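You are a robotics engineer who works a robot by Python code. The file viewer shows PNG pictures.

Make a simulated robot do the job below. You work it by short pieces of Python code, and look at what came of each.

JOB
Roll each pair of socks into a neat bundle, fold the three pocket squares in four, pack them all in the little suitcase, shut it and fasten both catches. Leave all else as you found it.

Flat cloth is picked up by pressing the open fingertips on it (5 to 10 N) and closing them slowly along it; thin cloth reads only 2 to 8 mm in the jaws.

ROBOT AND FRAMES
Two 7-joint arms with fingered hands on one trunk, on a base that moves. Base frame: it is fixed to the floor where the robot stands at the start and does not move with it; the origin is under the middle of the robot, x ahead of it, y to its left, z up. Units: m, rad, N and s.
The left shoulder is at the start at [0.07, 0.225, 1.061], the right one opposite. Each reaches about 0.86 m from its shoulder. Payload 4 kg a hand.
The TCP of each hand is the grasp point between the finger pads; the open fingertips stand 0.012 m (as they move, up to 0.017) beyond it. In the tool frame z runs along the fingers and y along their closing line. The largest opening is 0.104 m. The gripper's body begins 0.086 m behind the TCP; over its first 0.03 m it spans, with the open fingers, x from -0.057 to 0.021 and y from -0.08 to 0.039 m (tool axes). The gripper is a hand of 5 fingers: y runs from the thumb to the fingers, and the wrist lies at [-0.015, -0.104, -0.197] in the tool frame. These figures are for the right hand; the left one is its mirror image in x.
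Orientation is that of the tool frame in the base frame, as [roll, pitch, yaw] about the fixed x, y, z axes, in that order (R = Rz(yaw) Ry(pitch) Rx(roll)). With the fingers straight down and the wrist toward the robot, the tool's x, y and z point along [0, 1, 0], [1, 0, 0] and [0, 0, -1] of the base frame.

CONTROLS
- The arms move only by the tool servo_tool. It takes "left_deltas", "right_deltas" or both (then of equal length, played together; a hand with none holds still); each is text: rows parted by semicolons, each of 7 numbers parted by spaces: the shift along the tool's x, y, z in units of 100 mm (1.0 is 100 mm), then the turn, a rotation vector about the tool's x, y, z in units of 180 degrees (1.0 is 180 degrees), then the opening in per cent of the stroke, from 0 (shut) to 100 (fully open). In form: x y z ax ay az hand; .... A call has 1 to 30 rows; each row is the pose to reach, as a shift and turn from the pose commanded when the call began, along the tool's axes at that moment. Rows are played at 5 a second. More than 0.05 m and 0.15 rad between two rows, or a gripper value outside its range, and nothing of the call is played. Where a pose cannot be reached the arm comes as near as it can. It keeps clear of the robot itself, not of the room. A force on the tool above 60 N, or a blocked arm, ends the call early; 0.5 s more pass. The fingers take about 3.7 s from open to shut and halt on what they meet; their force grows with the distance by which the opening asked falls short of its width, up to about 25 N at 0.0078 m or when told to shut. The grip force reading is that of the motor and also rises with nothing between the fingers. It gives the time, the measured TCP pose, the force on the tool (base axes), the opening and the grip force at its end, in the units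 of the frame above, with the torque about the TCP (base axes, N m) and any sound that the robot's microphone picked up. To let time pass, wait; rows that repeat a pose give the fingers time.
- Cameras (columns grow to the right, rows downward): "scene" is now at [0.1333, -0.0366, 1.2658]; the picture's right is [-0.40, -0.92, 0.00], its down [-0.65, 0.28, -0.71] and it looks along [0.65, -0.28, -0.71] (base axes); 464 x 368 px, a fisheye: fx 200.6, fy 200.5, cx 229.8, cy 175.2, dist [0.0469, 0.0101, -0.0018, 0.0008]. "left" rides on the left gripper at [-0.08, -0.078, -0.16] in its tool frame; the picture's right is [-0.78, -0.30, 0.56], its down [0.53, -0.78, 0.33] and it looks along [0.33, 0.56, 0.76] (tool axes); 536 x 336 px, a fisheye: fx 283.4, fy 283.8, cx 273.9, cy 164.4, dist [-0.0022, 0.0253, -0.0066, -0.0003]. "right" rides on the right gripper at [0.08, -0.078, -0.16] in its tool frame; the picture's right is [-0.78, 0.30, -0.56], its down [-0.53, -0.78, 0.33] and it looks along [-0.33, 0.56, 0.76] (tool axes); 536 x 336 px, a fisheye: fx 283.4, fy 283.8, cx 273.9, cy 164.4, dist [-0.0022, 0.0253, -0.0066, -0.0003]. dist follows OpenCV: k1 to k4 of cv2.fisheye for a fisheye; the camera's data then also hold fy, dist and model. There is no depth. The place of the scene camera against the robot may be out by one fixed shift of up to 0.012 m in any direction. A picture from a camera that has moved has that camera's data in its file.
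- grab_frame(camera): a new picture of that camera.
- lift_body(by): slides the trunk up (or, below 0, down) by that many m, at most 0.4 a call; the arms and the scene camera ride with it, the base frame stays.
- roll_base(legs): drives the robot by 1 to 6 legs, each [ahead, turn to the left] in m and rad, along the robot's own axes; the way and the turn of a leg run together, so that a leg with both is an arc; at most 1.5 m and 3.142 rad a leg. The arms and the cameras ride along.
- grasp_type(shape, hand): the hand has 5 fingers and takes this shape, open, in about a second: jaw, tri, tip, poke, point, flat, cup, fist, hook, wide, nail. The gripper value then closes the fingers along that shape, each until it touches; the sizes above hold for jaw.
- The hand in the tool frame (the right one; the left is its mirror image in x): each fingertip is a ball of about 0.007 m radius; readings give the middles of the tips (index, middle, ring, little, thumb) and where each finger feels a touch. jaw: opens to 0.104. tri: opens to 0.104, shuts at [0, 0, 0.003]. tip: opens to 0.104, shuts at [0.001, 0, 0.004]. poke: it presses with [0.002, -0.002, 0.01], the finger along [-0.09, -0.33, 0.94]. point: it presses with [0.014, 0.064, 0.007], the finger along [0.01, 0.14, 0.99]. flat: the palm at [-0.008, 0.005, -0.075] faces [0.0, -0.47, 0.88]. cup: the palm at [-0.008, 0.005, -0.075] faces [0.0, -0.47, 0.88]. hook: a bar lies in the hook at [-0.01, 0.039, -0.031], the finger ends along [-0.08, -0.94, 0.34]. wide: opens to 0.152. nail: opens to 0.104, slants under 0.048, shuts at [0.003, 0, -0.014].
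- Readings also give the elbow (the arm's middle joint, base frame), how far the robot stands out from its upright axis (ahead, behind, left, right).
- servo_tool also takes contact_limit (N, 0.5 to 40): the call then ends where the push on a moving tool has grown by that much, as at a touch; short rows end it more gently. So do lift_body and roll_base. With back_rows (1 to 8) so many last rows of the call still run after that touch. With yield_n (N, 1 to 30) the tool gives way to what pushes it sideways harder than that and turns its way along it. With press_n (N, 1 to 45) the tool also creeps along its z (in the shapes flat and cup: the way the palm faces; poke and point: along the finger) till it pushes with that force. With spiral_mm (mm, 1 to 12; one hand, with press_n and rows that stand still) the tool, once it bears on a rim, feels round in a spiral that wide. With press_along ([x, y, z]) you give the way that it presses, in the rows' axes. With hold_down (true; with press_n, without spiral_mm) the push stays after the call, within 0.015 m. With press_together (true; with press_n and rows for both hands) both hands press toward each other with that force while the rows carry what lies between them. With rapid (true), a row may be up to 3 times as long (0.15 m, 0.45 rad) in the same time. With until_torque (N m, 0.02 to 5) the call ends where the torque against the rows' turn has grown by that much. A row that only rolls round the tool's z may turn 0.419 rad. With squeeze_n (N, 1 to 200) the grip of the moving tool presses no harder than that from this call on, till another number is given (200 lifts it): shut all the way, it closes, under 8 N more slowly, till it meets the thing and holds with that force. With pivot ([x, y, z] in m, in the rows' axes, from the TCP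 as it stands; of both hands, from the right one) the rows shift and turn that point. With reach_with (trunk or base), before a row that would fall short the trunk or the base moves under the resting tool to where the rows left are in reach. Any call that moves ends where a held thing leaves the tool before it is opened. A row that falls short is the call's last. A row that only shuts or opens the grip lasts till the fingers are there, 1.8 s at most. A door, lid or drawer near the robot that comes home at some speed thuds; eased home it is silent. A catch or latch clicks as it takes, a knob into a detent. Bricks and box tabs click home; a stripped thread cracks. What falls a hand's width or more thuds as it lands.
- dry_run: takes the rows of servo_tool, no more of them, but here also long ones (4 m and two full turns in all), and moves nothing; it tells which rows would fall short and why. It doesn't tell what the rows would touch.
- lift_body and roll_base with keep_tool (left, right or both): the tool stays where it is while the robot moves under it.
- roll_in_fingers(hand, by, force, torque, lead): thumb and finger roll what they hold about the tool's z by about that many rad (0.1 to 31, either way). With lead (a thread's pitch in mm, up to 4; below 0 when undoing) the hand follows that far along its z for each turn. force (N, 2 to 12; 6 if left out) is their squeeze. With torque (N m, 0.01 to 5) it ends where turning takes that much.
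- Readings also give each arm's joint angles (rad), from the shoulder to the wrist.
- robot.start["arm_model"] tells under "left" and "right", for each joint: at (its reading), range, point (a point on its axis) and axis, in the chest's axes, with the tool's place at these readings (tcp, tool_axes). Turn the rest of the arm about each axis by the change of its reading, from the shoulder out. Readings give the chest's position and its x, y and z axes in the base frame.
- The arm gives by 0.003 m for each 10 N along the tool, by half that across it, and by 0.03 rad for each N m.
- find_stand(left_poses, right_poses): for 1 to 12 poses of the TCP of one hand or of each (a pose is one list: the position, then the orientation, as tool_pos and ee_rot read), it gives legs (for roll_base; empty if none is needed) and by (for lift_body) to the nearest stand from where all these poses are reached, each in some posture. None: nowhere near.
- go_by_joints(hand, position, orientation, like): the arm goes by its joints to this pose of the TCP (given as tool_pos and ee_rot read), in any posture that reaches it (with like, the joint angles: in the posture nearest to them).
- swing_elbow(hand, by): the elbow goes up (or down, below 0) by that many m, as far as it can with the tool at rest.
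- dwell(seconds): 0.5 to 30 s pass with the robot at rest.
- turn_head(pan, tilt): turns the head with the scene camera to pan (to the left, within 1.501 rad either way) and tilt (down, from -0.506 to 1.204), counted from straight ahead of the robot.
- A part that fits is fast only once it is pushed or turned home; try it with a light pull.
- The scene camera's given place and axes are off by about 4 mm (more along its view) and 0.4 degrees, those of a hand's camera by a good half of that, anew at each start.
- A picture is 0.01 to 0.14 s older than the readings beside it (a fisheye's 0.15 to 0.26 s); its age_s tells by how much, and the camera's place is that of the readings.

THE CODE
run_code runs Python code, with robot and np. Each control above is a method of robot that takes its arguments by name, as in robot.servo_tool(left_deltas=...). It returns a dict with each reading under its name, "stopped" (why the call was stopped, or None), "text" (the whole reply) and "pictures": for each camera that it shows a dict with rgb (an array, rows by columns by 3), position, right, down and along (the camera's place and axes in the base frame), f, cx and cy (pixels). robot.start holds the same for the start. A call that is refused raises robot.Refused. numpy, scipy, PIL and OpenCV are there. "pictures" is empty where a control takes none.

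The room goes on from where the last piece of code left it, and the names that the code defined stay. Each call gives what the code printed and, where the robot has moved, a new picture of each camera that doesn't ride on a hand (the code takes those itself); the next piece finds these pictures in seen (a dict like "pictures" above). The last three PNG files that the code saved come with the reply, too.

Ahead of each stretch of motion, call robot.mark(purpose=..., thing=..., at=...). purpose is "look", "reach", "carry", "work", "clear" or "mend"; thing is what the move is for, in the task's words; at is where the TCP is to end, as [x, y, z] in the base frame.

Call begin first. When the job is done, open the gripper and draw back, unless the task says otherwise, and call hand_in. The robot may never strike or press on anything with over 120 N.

Request:
begin()

```text
The code runs in /workdir/runs/start0.
clock: 0.0
left_tool_pos: [0.6054, 0.0781, 1.0723]
left_ee_rot: [-3.14, 0.0, 1.571]
left_contact_force: [0.0, 0.0, 0.0]
left_moment: [0.0, 0.0, 0.0]
left_grip_width: 0.1037
left_grip_force: 0.1
left_shape: jaw
left_fingertips: [[-0.006, 0.0583, 0.0028], [0.011, 0.0583, 0.0046], [0.0282, 0.0603, 0.0004], [0.0425, 0.0566, -0.0192], [0.0, -0.059, 0.002]]
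left_joint angles: [1.796, 0.417, -1.236, 1.496, 1.175, -1.686, 0.99]
left_elbow: [0.37, 0.341, 1.136]
right_tool_pos: [0.4681, -0.3917, 1.0848]
right_ee_rot: [3.142, 0.0, 1.573]
right_contact_force: [0.0, 0.0, 0.0]
right_moment: [0.0, 0.0, 0.0]
right_grip_width: 0.1037
right_grip_force: 0.0
right_shape: jaw
right_fingertips: [[0.0057, 0.0576, 0.0029], [-0.0109, 0.0588, 0.0038], [-0.0279, 0.0589, -0.0001], [-0.0431, 0.0568, -0.019], [0.0003, -0.0586, 0.0016]]
right_joint angles: [1.662, 1.316, -0.923, 1.881, 1.477, -1.71, 0.513]
right_elbow: [0.167, -0.54, 1.082]
trunk travel left (down, up): [-0.556, 0.384]
robot x, y, heading: [0.0009, -0.0001, 0.001]
stands out: [0.68, 0.27, 0.42, 0.61]
chest position: [0.0002, -0.0001, 1.061]
chest axes: [[1.0, 0.0, -0.0002], [0.0, 1.0, 0.0001], [0.0002, -0.0001, 1.0]]
head pan, tilt: [-0.414, 0.784]
at 0 s; pictures: scene
```

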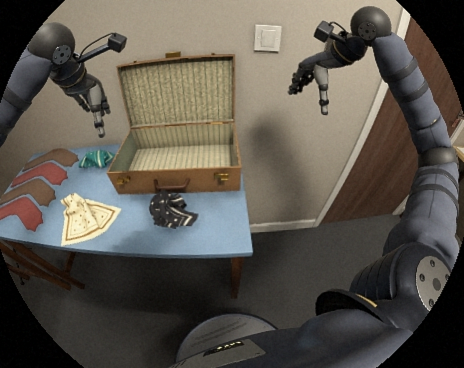

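```python
import cv2, json
from PIL import Image
print(robot.start.keys())
for k,v in robot.start.items():
    if k not in ('pictures','text'): print(k, v)
def save(p,name,s=2):
    im=Image.fromarray(p['rgb']); im=im.resize((im.width*s,im.height*s),Image.LANCZOS); im.save(name)
P={}
for c in ['scene','left','right']:
    r=robot.grab_frame(camera=c)
    p=r['pictures'][c]; P[c]=p
    print(c,{k:v for k,v in p.items() if k!='rgb'})
    save(p,c+'.png',3 if c=='scene' else 2)
```

```text
dict_keys(['stopped', 'text', 'clock', 'left_tool_pos', 'left_ee_rot', 'left_contact_force', 'left_moment', 'left_grip_width', 'left_grip_force', 'left_shape', 'left_fingertips', 'left_joint angles', 'left_elbow', 'right_tool_pos', 'right_ee_rot', 'right_contact_force', 'right_moment', 'right_grip_width', 'right_grip_force', 'right_shape', 'right_fingertips', 'right_joint angles', 'right_elbow', 'trunk travel left (down, up)', 'robot x, y, heading', 'stands out', 'chest position', 'chest axes', 'head pan, tilt', 'pictures', 'arm_model'])
stopped None
clock 0.0
left_tool_pos [0.6054, 0.0781, 1.0723]
left_ee_rot [-3.14, 0.0, 1.571]
left_contact_force [0.0, 0.0, 0.0]
left_moment [0.0, 0.0, 0.0]
left_grip_width 0.1037
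left_grip_force 0.1
left_shape jaw
left_fingertips [[-0.006, 0.0583, 0.0028], [0.011, 0.0583, 0.0046], [0.0282, 0.0603, 0.0004], [0.0425, 0.0566, -0.0192], [0.0, -0.059, 0.002]]
left_joint angles [1.796, 0.417, -1.236, 1.496, 1.175, -1.686, 0.99]
left_elbow [0.37, 0.341, 1.136]
right_tool_pos [0.4681, -0.3917, 1.0848]
right_ee_rot [3.142, 0.0, 1.573]
right_contact_force [0.0, 0.0, 0.0]
right_moment [0.0, 0.0, 0.0]
right_grip_width 0.1037
right_grip_force 0.0
right_shape jaw
right_fingertips [[0.0057, 0.0576, 0.0029], [-0.0109, 0.0588, 0.0038], [-0.0279, 0.0589, -0.0001], [-0.0431, 0.0568, -0.019], [0.0003, -0.0586, 0.0016]]
right_joint angles [1.662, 1.316, -0.923, 1.881, 1.477, -1.71, 0.513]
right_elbow [0.167, -0.54, 1.082]
trunk travel left (down, up) [-0.556, 0.384]
robot x, y, heading [0.0009, -0.0001, 0.001]
stands out [0.68, 0.27, 0.42, 0.61]
chest position [0.0002, -0.0001, 1.061]
chest axes [[1.0, 0.0, -0.0002], [0.0, 1.0, 0.0001], [0.0002, -0.0001, 1.0]]
head pan, tilt [-0.414, 0.784]
arm_model {'left': {'at': [1.79525, 0.41696, -1.23604, 1.49505, 1.1753, -1.68634, 0.9903], 'range': [[-1.15192, 2.96706], [-0.40143, 2.56563], [-2.56563, 2.56563], [0.03491, 2.51327], [-2.86234, 2.86234], [-2.00713, 2.00713], [-3.00197, 3.00197]], 'point': [[0.0698, 0.1551, 0.0001], [0.0698, 0.2251, 0.0001], [0.1581, 0.2652, 0.0202], [0.37, 0.3415, 0.0753], [0.4236, 0.2685, 0.1204], [0.5008, 0.0935, 0.2089], [0.5339, 0.0935, 0.165]], 'axis': [[0.0, -1.0, 0.0001], [-0.2227, 0.0001, 0.9749], [-0.8914, -0.405, -0.2036], [0.34, -0.3006, -0.8911], [-0.3662, 0.8304, -0.4199], [-0.6683, -0.5487, -0.5023], [-0.601, 0.0002, 0.7993]], 'slides': [False, False, False, False, False, False, False], 'tcp': [0.6051, 0.0784, 0.0116], 'tool_axes': [[-0.0002, 1.0, -0.0003], [1.0, 0.0002, -0.0011], [-0.0011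, -0.0003, -1.0]]}, 'right': {'at': [1.66103, 1.31685, -0.92345, 1.88094, 1.4762, -1.71042, 0.51313], 'range': [[-1.15192, 2.96706], [-0.40143, 2.56563], [-2.56563, 2.56563], [0.03491, 2.51327], [-2.86234, 2.86234], [-2.00713, 2.00713], [-3.00197, 3.00197]], 'point': [[0.0698, -0.1549, 0.0001], [0.0698, -0.2249, 0.0001], [0.0946, -0.3207, 0.0024], [0.1667, -0.5403, 0.021], [0.2357, -0.5092, 0.0882], [0.363, -0.4067, 0.2213], [0.3962, -0.4066, 0.1774]], 'axis': [[0.0, -1.0, 0.0001], [0.0903, -0.0001, -0.9959], [0.2502, -0.9679, 0.0228], [-0.6534, -0.1514, 0.7417], [0.604, 0.4864, 0.6314], [0.3927, -0.871, 0.2953], [0.6027, 0.0012, -0.798]], 'slides': [False, False, False, False, False, False, False], 'tcp': [0.4677, -0.3915, 0.0242], 'tool_axes': [[-0.0011, 1.0, 0.0006], [1.0, 0.0011, 0.0011], [0.0011, 0.0006, -1.0]]}}
scene {'position': array([ 0.1333, -0.0366,  1.2658]), 'right': array([-0.4023, -0.9155,  0.    ]), 'down': array([-0.6466,  0.2842, -0.7079]), 'along': array([ 0.6481, -0.2847, -0.7063]), 'f': 200.6, 'cx': 229.8, 'cy': 175.2, 'fy': 200.5, 'dist': array([ 0.0469,  0.0101, -0.0018,  0.0008]), 'model': 'fisheye', 'age_s': 0.181}
left {'position': array([ 0.528 , -0.002 ,  1.2325]), 'right': array([-0.2974, -0.7769, -0.555 ]), 'down': array([-0.7771,  0.5347, -0.3321]), 'along': array([ 0.5548,  0.3324, -0.7627]), 'f': 283.4, 'cx': 273.9, 'cy': 164.4, 'fy': 283.8, 'dist': array([-0.0022,  0.0253, -0.0066, -0.0003]), 'model': 'fisheye', 'age_s': 0.223}
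right {'position': array([ 0.3907, -0.3122,  1.2447]), 'right': array([ 0.2958, -0.7756,  0.5576]), 'down': array([-0.7766, -0.5352, -0.3324]), 'along': array([ 0.5562, -0.3346, -0.7607]), 'f': 283.4, 'cx': 273.9, 'cy': 164.4, 'fy': 283.8, 'dist': array([-0.0022,  0.0253, -0.0066, -0.0003]), 'model': 'fisheye', 'age_s': 0.211}
at 0 s; pictures: scene.png, left.png, right.png
```

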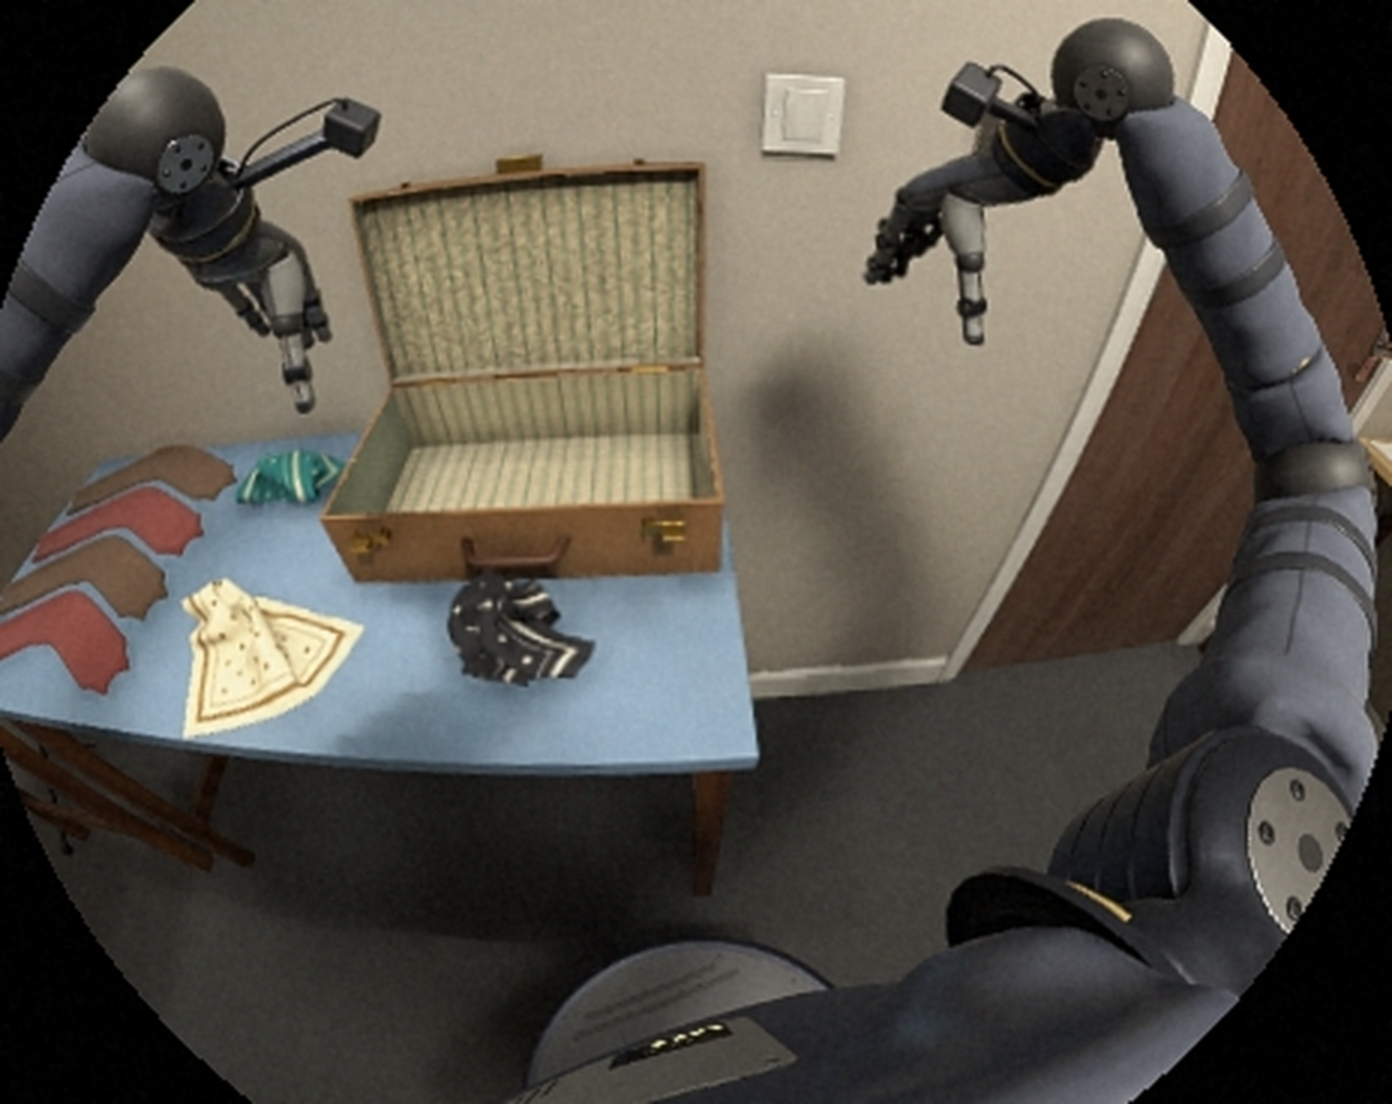

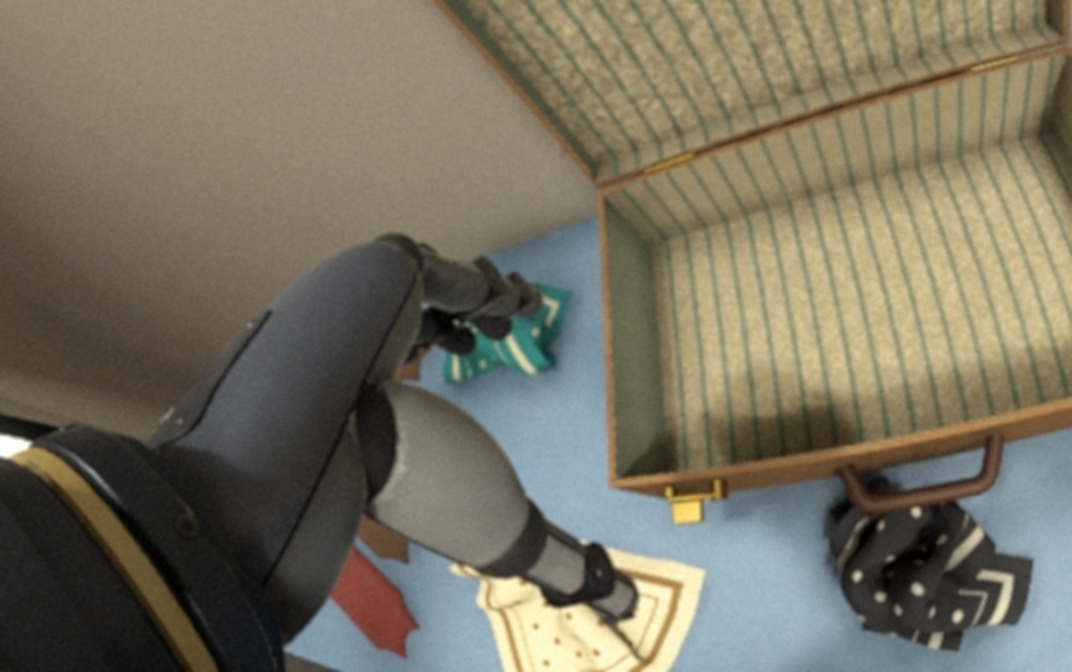

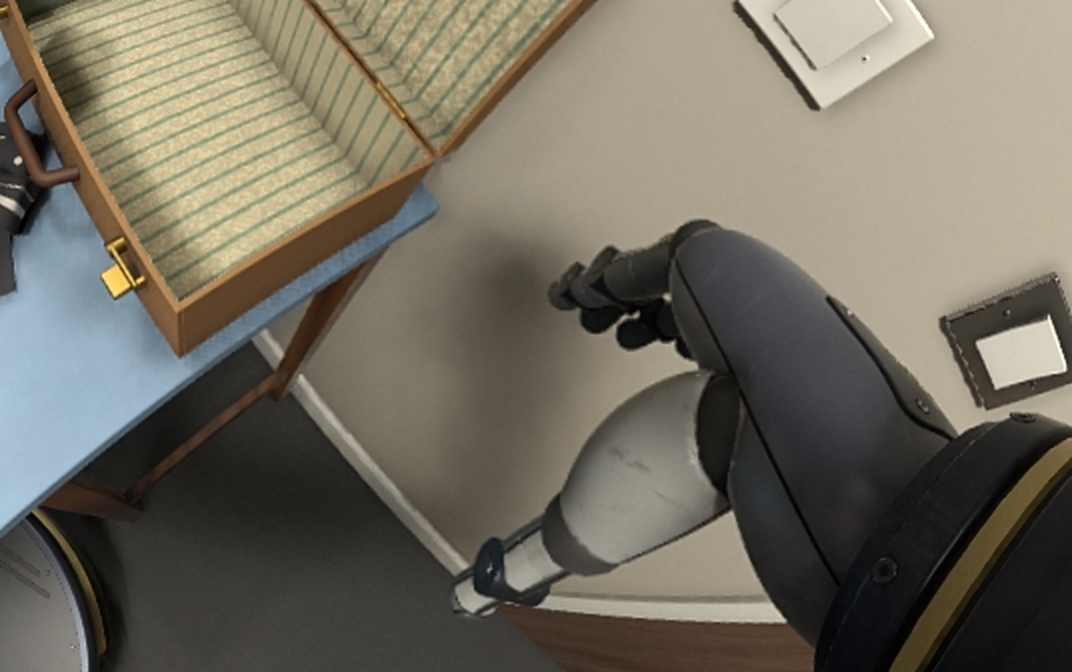

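```python
lib = r'''
import numpy as np, cv2
from PIL import Image
from scipy.spatial.transform import Rotation as Rot
def ray(p,u,v):
    x=(u-p['cx'])/p['f']; y=(v-p['cy'])/p.get('fy',p['f'])
    rd=np.hypot(x,y); k=p['dist']; th=rd
    for _ in range(20):
        f=th*(1+k[0]*th**2+k[1]*th**4+k[2]*th**6+k[3]*th**8)-rd
        df=1+3*k[0]*th**2+5*k[1]*th**4+7*k[2]*th**6+9*k[3]*th**8
        th-=f/df
    s=np.sin(th)/max(rd,1e-9)
    d=x*s*np.array(p['right'])+y*s*np.array(p['down'])+np.cos(th)*np.array(p['along'])
    return np.array(p['position']),d/np.linalg.norm(d)
def proj(p,X):
    X=np.asarray(X,float); d=X-np.array(p['position'])
    x=d@np.array(p['right']); y=d@np.array(p['down']); z=d@np.array(p['along'])
    r=np.hypot(x,y); th=np.arctan2(r,z); k=p['dist']
    rd=th*(1+k[0]*th**2+k[1]*th**4+k[2]*th**6+k[3]*th**8)
    s=rd/np.maximum(r,1e-9)
    return np.stack([p['cx']+p['f']*x*s,p['cy']+p.get('fy',p['f'])*y*s],-1)
def onz(p,u,v,z):
    o,d=ray(p,u,v); return o+d*(z-o[2])/d[2]
def tri(obs):
    A=np.zeros((3,3)); b=np.zeros(3); R=[]
    for p,u,v in obs:
        o,d=ray(p,u,v); M=np.eye(3)-np.outer(d,d); A+=M; b+=M@o; R.append((o,M))
    X=np.linalg.solve(A,b)
    return X,[float(np.linalg.norm(M@(X-o))) for o,M in R]
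def up(u,s): return (u+0.5)/s-0.5
def save(p,name,s=2):
    im=Image.fromarray(p['rgb']); im=im.resize((im.width*s,im.height*s),Image.LANCZOS); im.save(name)
def crop(p,name,u0,v0,u1,v1,s=6,step=10):
    im=p['rgb'][v0:v1,u0:u1]
    im=cv2.resize(im,None,fx=s,fy=s,interpolation=cv2.INTER_CUBIC).copy()
    for u in range((u0//step+1)*step,u1,step):
        x=int((u-u0+0.5)*s); cv2.line(im,(x,0),(x,6),(255,255,0),1); cv2.putText(im,str(u),(x-12,18),0,0.38,(255,255,0),1)
    for v in range((v0//step+1)*step,v1,step):
        y=int((v-v0+0.5)*s); cv2.line(im,(0,y),(6,y),(255,255,0),1); cv2.putText(im,str(v),(8,y+4),0,0.38,(255,255,0),1)
    Image.fromarray(im).save(name)
'''
open('lib.py','w').write(lib); exec(lib)
S,L,R=P['scene'],P['left'],P['right']
def T(**k):
    obs=[]
    for c,(u,v) in k.items():
        s=3 if c=='scene' else 2
        obs.append((P[c],up(u,s),up(v,s)))
    X,e=tri(obs); print(np.round(X,4),np.round(e,4)); return X
print('front left top'); a=T(scene=(323,518),left=(611,485))
print('front right top'); b=T(scene=(723,499),right=(179,308))
print('front right bottom'); T(scene=(720,569),right=(181,356))
print('back right top'); T(scene=(703,366),right=(436,155),left=(1068,47))
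print('back left top'); T(scene=(391,384),left=(599,186))
print('cream corner'); T(scene=(364,627),left=(705,569))
print('red toe'); T(scene=(105,694),left=(406,657))
print('black corner'); T(scene=(594,642),left=(1033,560))
```

```text
front left top
[0.6409 0.1463 0.8878] [0.0002 0.0002]
front right top
[ 0.4999 -0.2292  0.891 ] [0.0016 0.0016]
front right bottom
[ 0.4991 -0.2297  0.7926] [0.0014 0.0014]
back right top
[ 0.7186 -0.3118  0.8996] [0.0024 0.0044 0.0029]
back left top
[0.8636 0.0585 0.8972] [0.0039 0.0039]
cream corner
[0.5713 0.1407 0.7893] [0.0018 0.0018]
red toe
[0.5952 0.4948 0.7852] [0.0004 0.0004]
black corner
[ 0.4586 -0.0822  0.7985] [0.0014 0.0014]
at 0 s; pictures: none, as the robot has not moved
```

```python
robot.mark(purpose="look",thing="socks and pocket squares on the table",at=[0.6054,0.0781,1.0723])
r=robot.turn_head(pan=0.25,tilt=0.75)
print(r['text'])
lib2=r'''
def ortho(p,z,x0,x1,y0,y1,res=0.001,F=None,name=None,grid=0.05):
    # picture: up=+x, left=+y in frame F=(ox,oy,yaw)
    xs=np.arange(x1,x0,-res); ys=np.arange(y1,y0,-res)
    Y,X=np.meshgrid(ys,xs)
    if F is not None:
        c,s=np.cos(F[2]),np.sin(F[2]); Xb=F[0]+c*X-s*Y; Yb=F[1]+s*X+c*Y
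    else: Xb,Yb=X,Y
    uv=proj(p,np.stack([Xb,Yb,np.full_like(X,z)],-1)).astype(np.float32)
    im=cv2.remap(p['rgb'],uv[...,0],uv[...,1],cv2.INTER_CUBIC)
    if grid:
        ov=im.copy()
        for g in np.arange(np.ceil(x0/grid),x1/grid)*grid:
            y=int(round((x1-g)/res)); cv2.line(ov,(0,y),(im.shape[1],y),(255,255,255),1)
        for g in np.arange(np.ceil(y0/grid),y1/grid)*grid:
            x=int(round((y1-g)/res)); cv2.line(ov,(x,0),(x,im.shape[0]),(255,255,255),1)
        im=cv2.addWeighted(im,0.8,ov,0.2,0)
        for g in np.arange(np.ceil(x0/grid),x1/grid)*grid:
            y=int(round((x1-g)/res)); cv2.putText(im,'%.2f'%g,(2,y+4),0,0.42,(255,255,0),1)
        for g in np.arange(np.ceil(y0/grid),y1/grid)*grid:
            x=int(round((y1-g)/res)); cv2.putText(im,'%.2f'%g,(x-16,12),0,0.42,(255,255,0),1)
    if name: Image.fromarray(im).save(name)
    return im
def grab(c):
    return robot.grab_frame(camera=c)['pictures'][c]
'''
open('lib2.py','w').write(lib2); exec(lib2)
S2=grab('scene'); save(S2,'s.png',3)
ortho(S2,0.79,0.2,1.2,-0.45,0.95,0.001,name='o.png')
```

```text
clock: 1.4
left_tool_pos: [0.6054, 0.0781, 1.0723]
left_ee_rot: [-3.14, 0.0, 1.571]
left_contact_force: [-0.1, 0.0, 0.0]
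left_moment: [0.0, -0.01, 0.01]
left_grip_width: 0.1037
left_grip_force: 0.0
left_shape: jaw
left_fingertips: [[-0.006, 0.0583, 0.0028], [0.011, 0.0583, 0.0046], [0.0282, 0.0603, 0.0004], [0.0425, 0.0566, -0.0192], [0.0, -0.059, 0.002]]
left_joint angles: [1.796, 0.417, -1.236, 1.496, 1.175, -1.686, 0.99]
left_elbow: [0.37, 0.341, 1.136]
right_tool_pos: [0.4681, -0.3918, 1.0848]
right_ee_rot: [3.142, -0.002, 1.573]
right_contact_force: [0.0, -0.1, -0.1]
right_moment: [0.0, -0.01, 0.0]
right_grip_width: 0.1037
right_grip_force: 0.2
right_shape: jaw
right_fingertips: [[0.0057, 0.0576, 0.0029], [-0.0109, 0.0588, 0.0038], [-0.0279, 0.0589, -0.0001], [-0.0431, 0.0568, -0.019], [0.0003, -0.0586, 0.0016]]
right_joint angles: [1.662, 1.318, -0.923, 1.881, 1.477, -1.71, 0.513]
right_elbow: [0.167, -0.54, 1.082]
trunk travel left (down, up): [-0.556, 0.384]
robot x, y, heading: [0.0009, -0.0001, 0.001]
stands out: [0.68, 0.27, 0.42, 0.61]
chest position: [0.0002, -0.0001, 1.061]
chest axes: [[1.0, 0.0, -0.0002], [0.0, 1.0, 0.0001], [0.0002, -0.0001, 1.0]]
head pan, tilt: [0.248, 0.75]
at 1 s; pictures: scene, s.png, o.png
```

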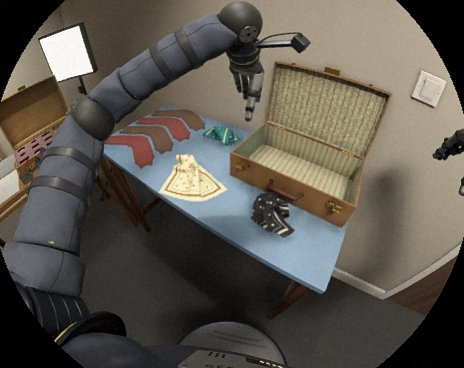

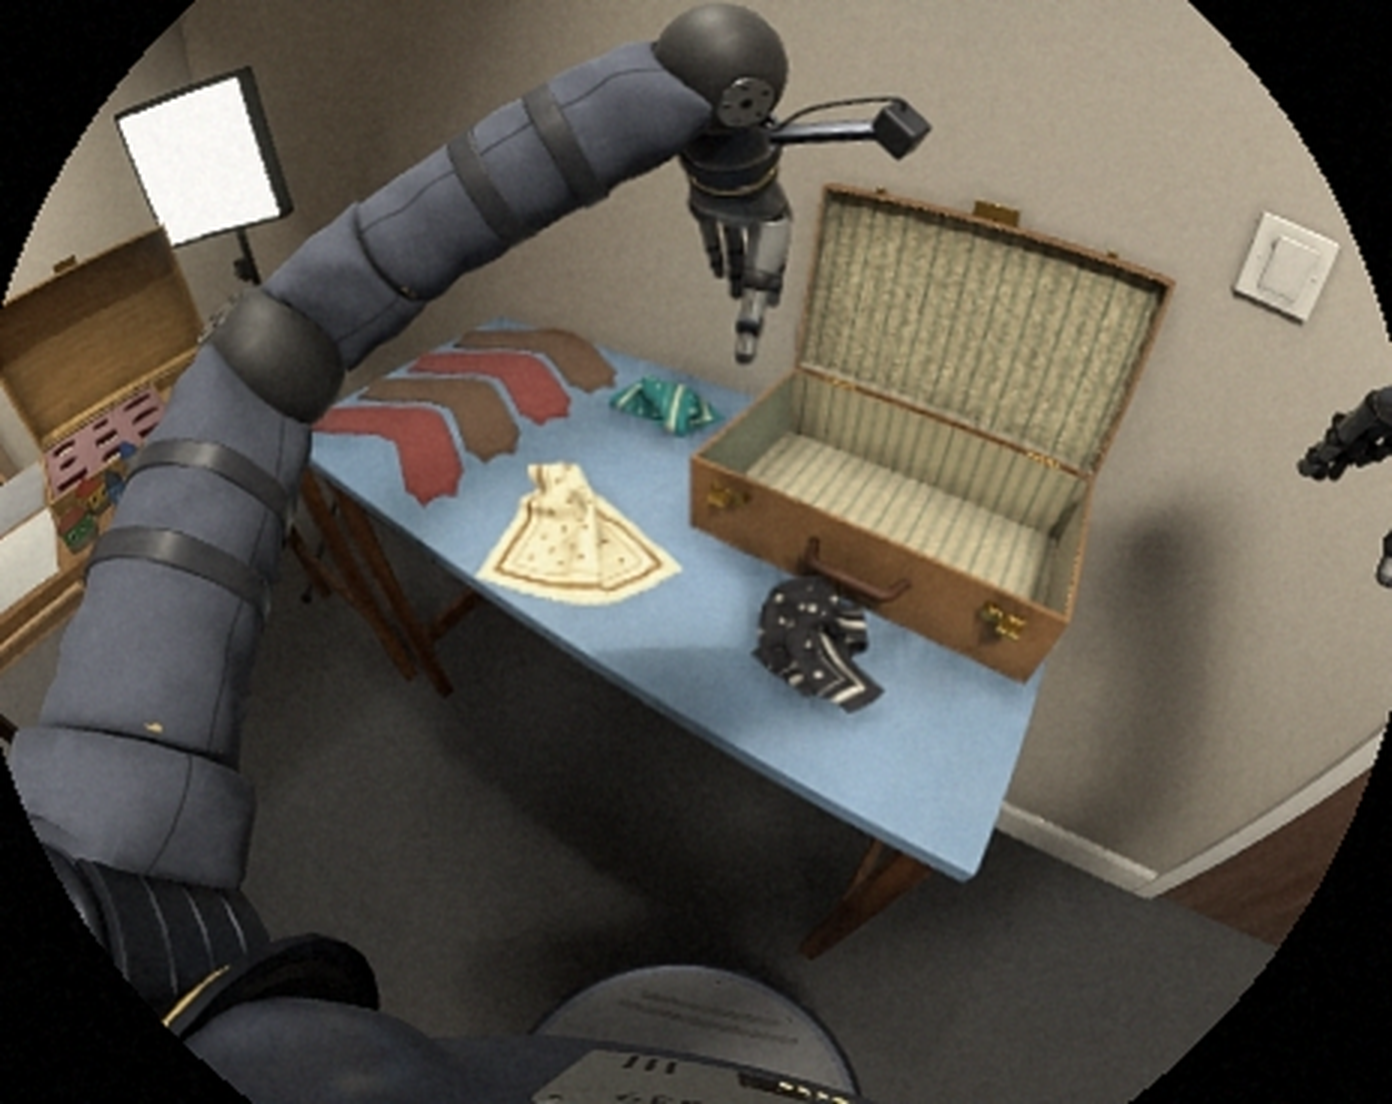

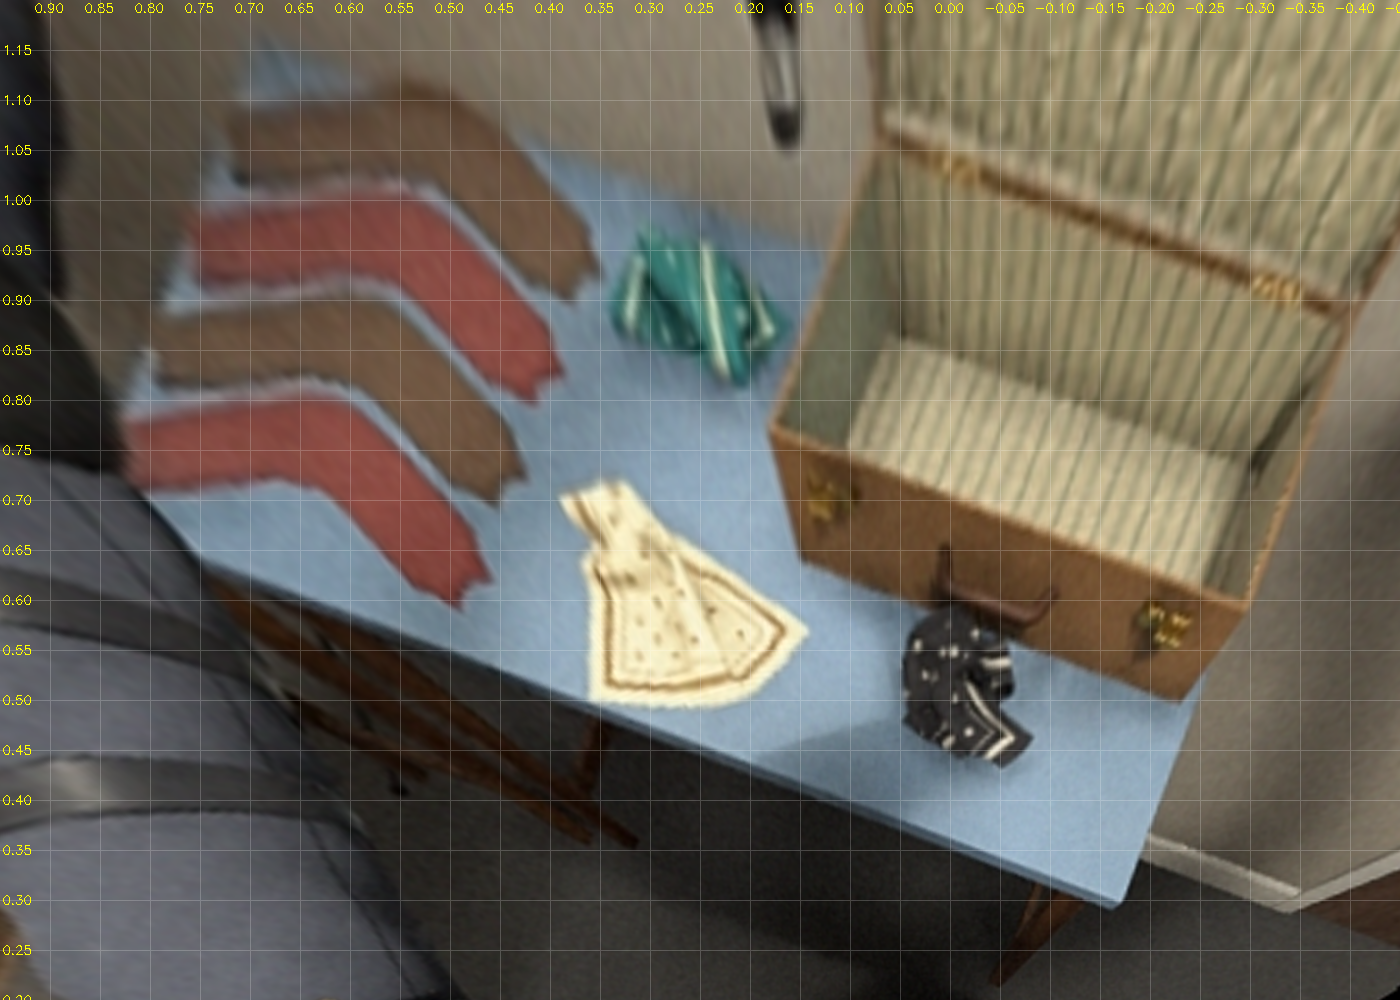

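```python
F=(0.30,-0.17,-0.355)
a=ortho(S2,0.79,-0.1,0.65,-0.1,1.2,0.001,F=F,name='o.png')
a=ortho(P['left'],0.79,-0.1,0.65,-0.1,1.2,0.001,F=F,name='o2.png')
a=ortho(P['scene'],0.79,-0.1,0.65,-0.1,1.2,0.001,F=F,name='o3.png')
```

```text
at 1 s; pictures: o.png, o2.png, o3.png
```

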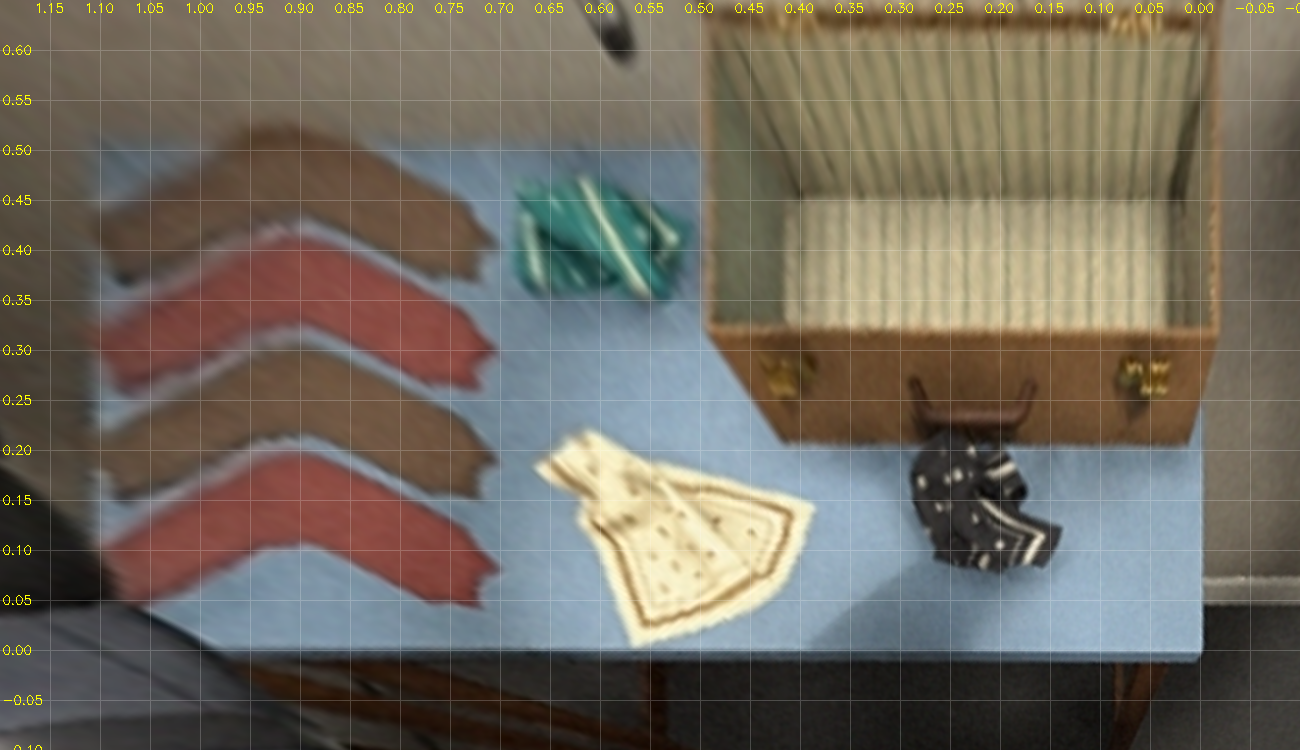

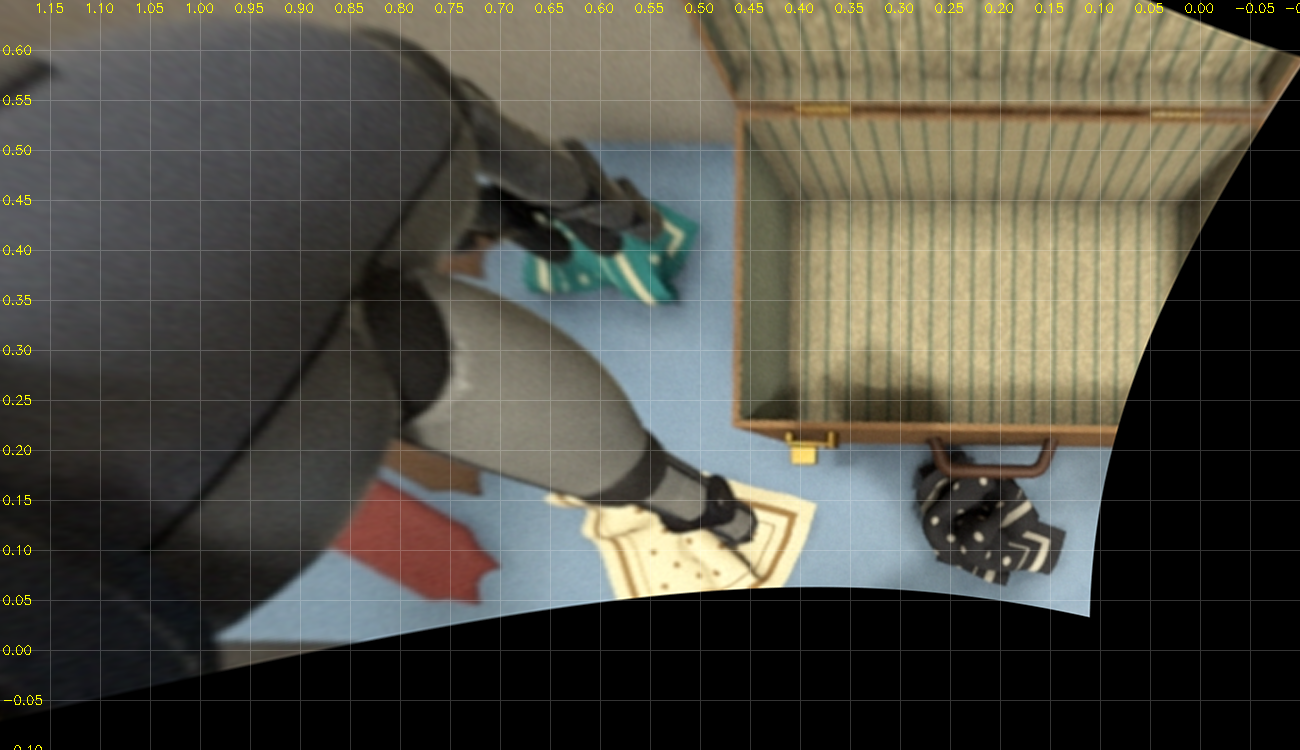

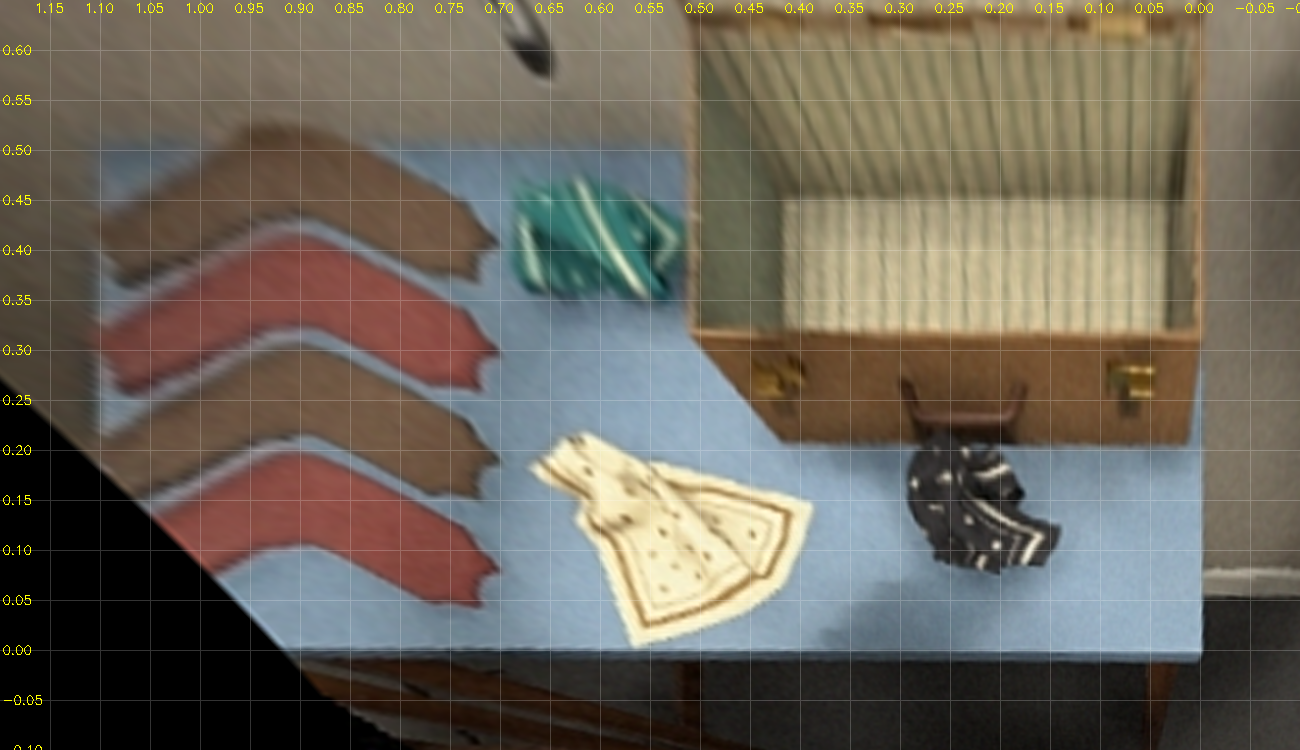

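```python
def b2t(X):
    X=np.array(X,float); c,s=np.cos(F[2]),np.sin(F[2]); d=X[...,:2]-np.array(F[:2]); o=X.copy()
    o[...,0]=c*d[...,0]+s*d[...,1]; o[...,1]=-s*d[...,0]+c*d[...,1]; return o
def t2b(X):
    X=np.array(X,float); c,s=np.cos(F[2]),np.sin(F[2]); o=X.copy()
    o[...,0]=F[0]+c*X[...,0]-s*X[...,1]; o[...,1]=F[1]+s*X[...,0]+c*X[...,1]; return o
for n,(u,v) in dict(leg1=(447,692),leg2=(408,678),leg3=(326,592),tripod=(305,598),rleg=(808,955),wall=(1147,893),basefront=(690,965)).items():
    print(n,np.round(b2t(onz(S2,up(u,3),up(v,3),0)),3))
for z in (0.7,0.8,0.9,1.0):
    print(z,[np.round(b2t(onz(S2,up(u,3),up(v,3),z)),2) for u,v in [(45,450),(200,345),(70,570),(0,660)]])
print(b2t([0,0,0]))
ortho(S2,0.0,-1.0,0.8,-0.4,2.4,0.002,F=F,name='o.png',grid=0.2)
crop(S2,'c.png',0,60,170,260,6)
```

```text
leg1 [0.051 1.055 0.   ]
leg2 [0.011 1.174 0.   ]
leg3 [0.027 1.65  0.   ]
tripod [-0.034  1.69   0.   ]
rleg [0.036 0.025 0.   ]
wall [ 0.492 -0.628  0.   ]
basefront [-0.103  0.205  0.   ]
0.7 [array([-0.44,  2.04,  0.7 ]), array([0.11, 2.15, 0.7 ]), array([-0.44,  1.33,  0.7 ]), array([-0.62,  1.22,  0.7 ])]
0.8 [array([-0.4,  1.7,  0.8]), array([0.05, 1.79, 0.8 ]), array([-0.4 ,  1.12,  0.8 ]), array([-0.55,  1.03,  0.8 ])]
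0.9 [array([-0.36,  1.37,  0.9 ]), array([-0.01,  1.44,  0.9 ]), array([-0.36,  0.9 ,  0.9 ]), array([-0.48,  0.84,  0.9 ])]
1.0 [array([-0.32,  1.03,  1.  ]), array([-0.06,  1.08,  1.  ]), array([-0.32,  0.69,  1.  ]), array([-0.41,  0.64,  1.  ])]
[-0.34038431  0.05512279  0.        ]
at 1 s; pictures: o.png, c.png
```

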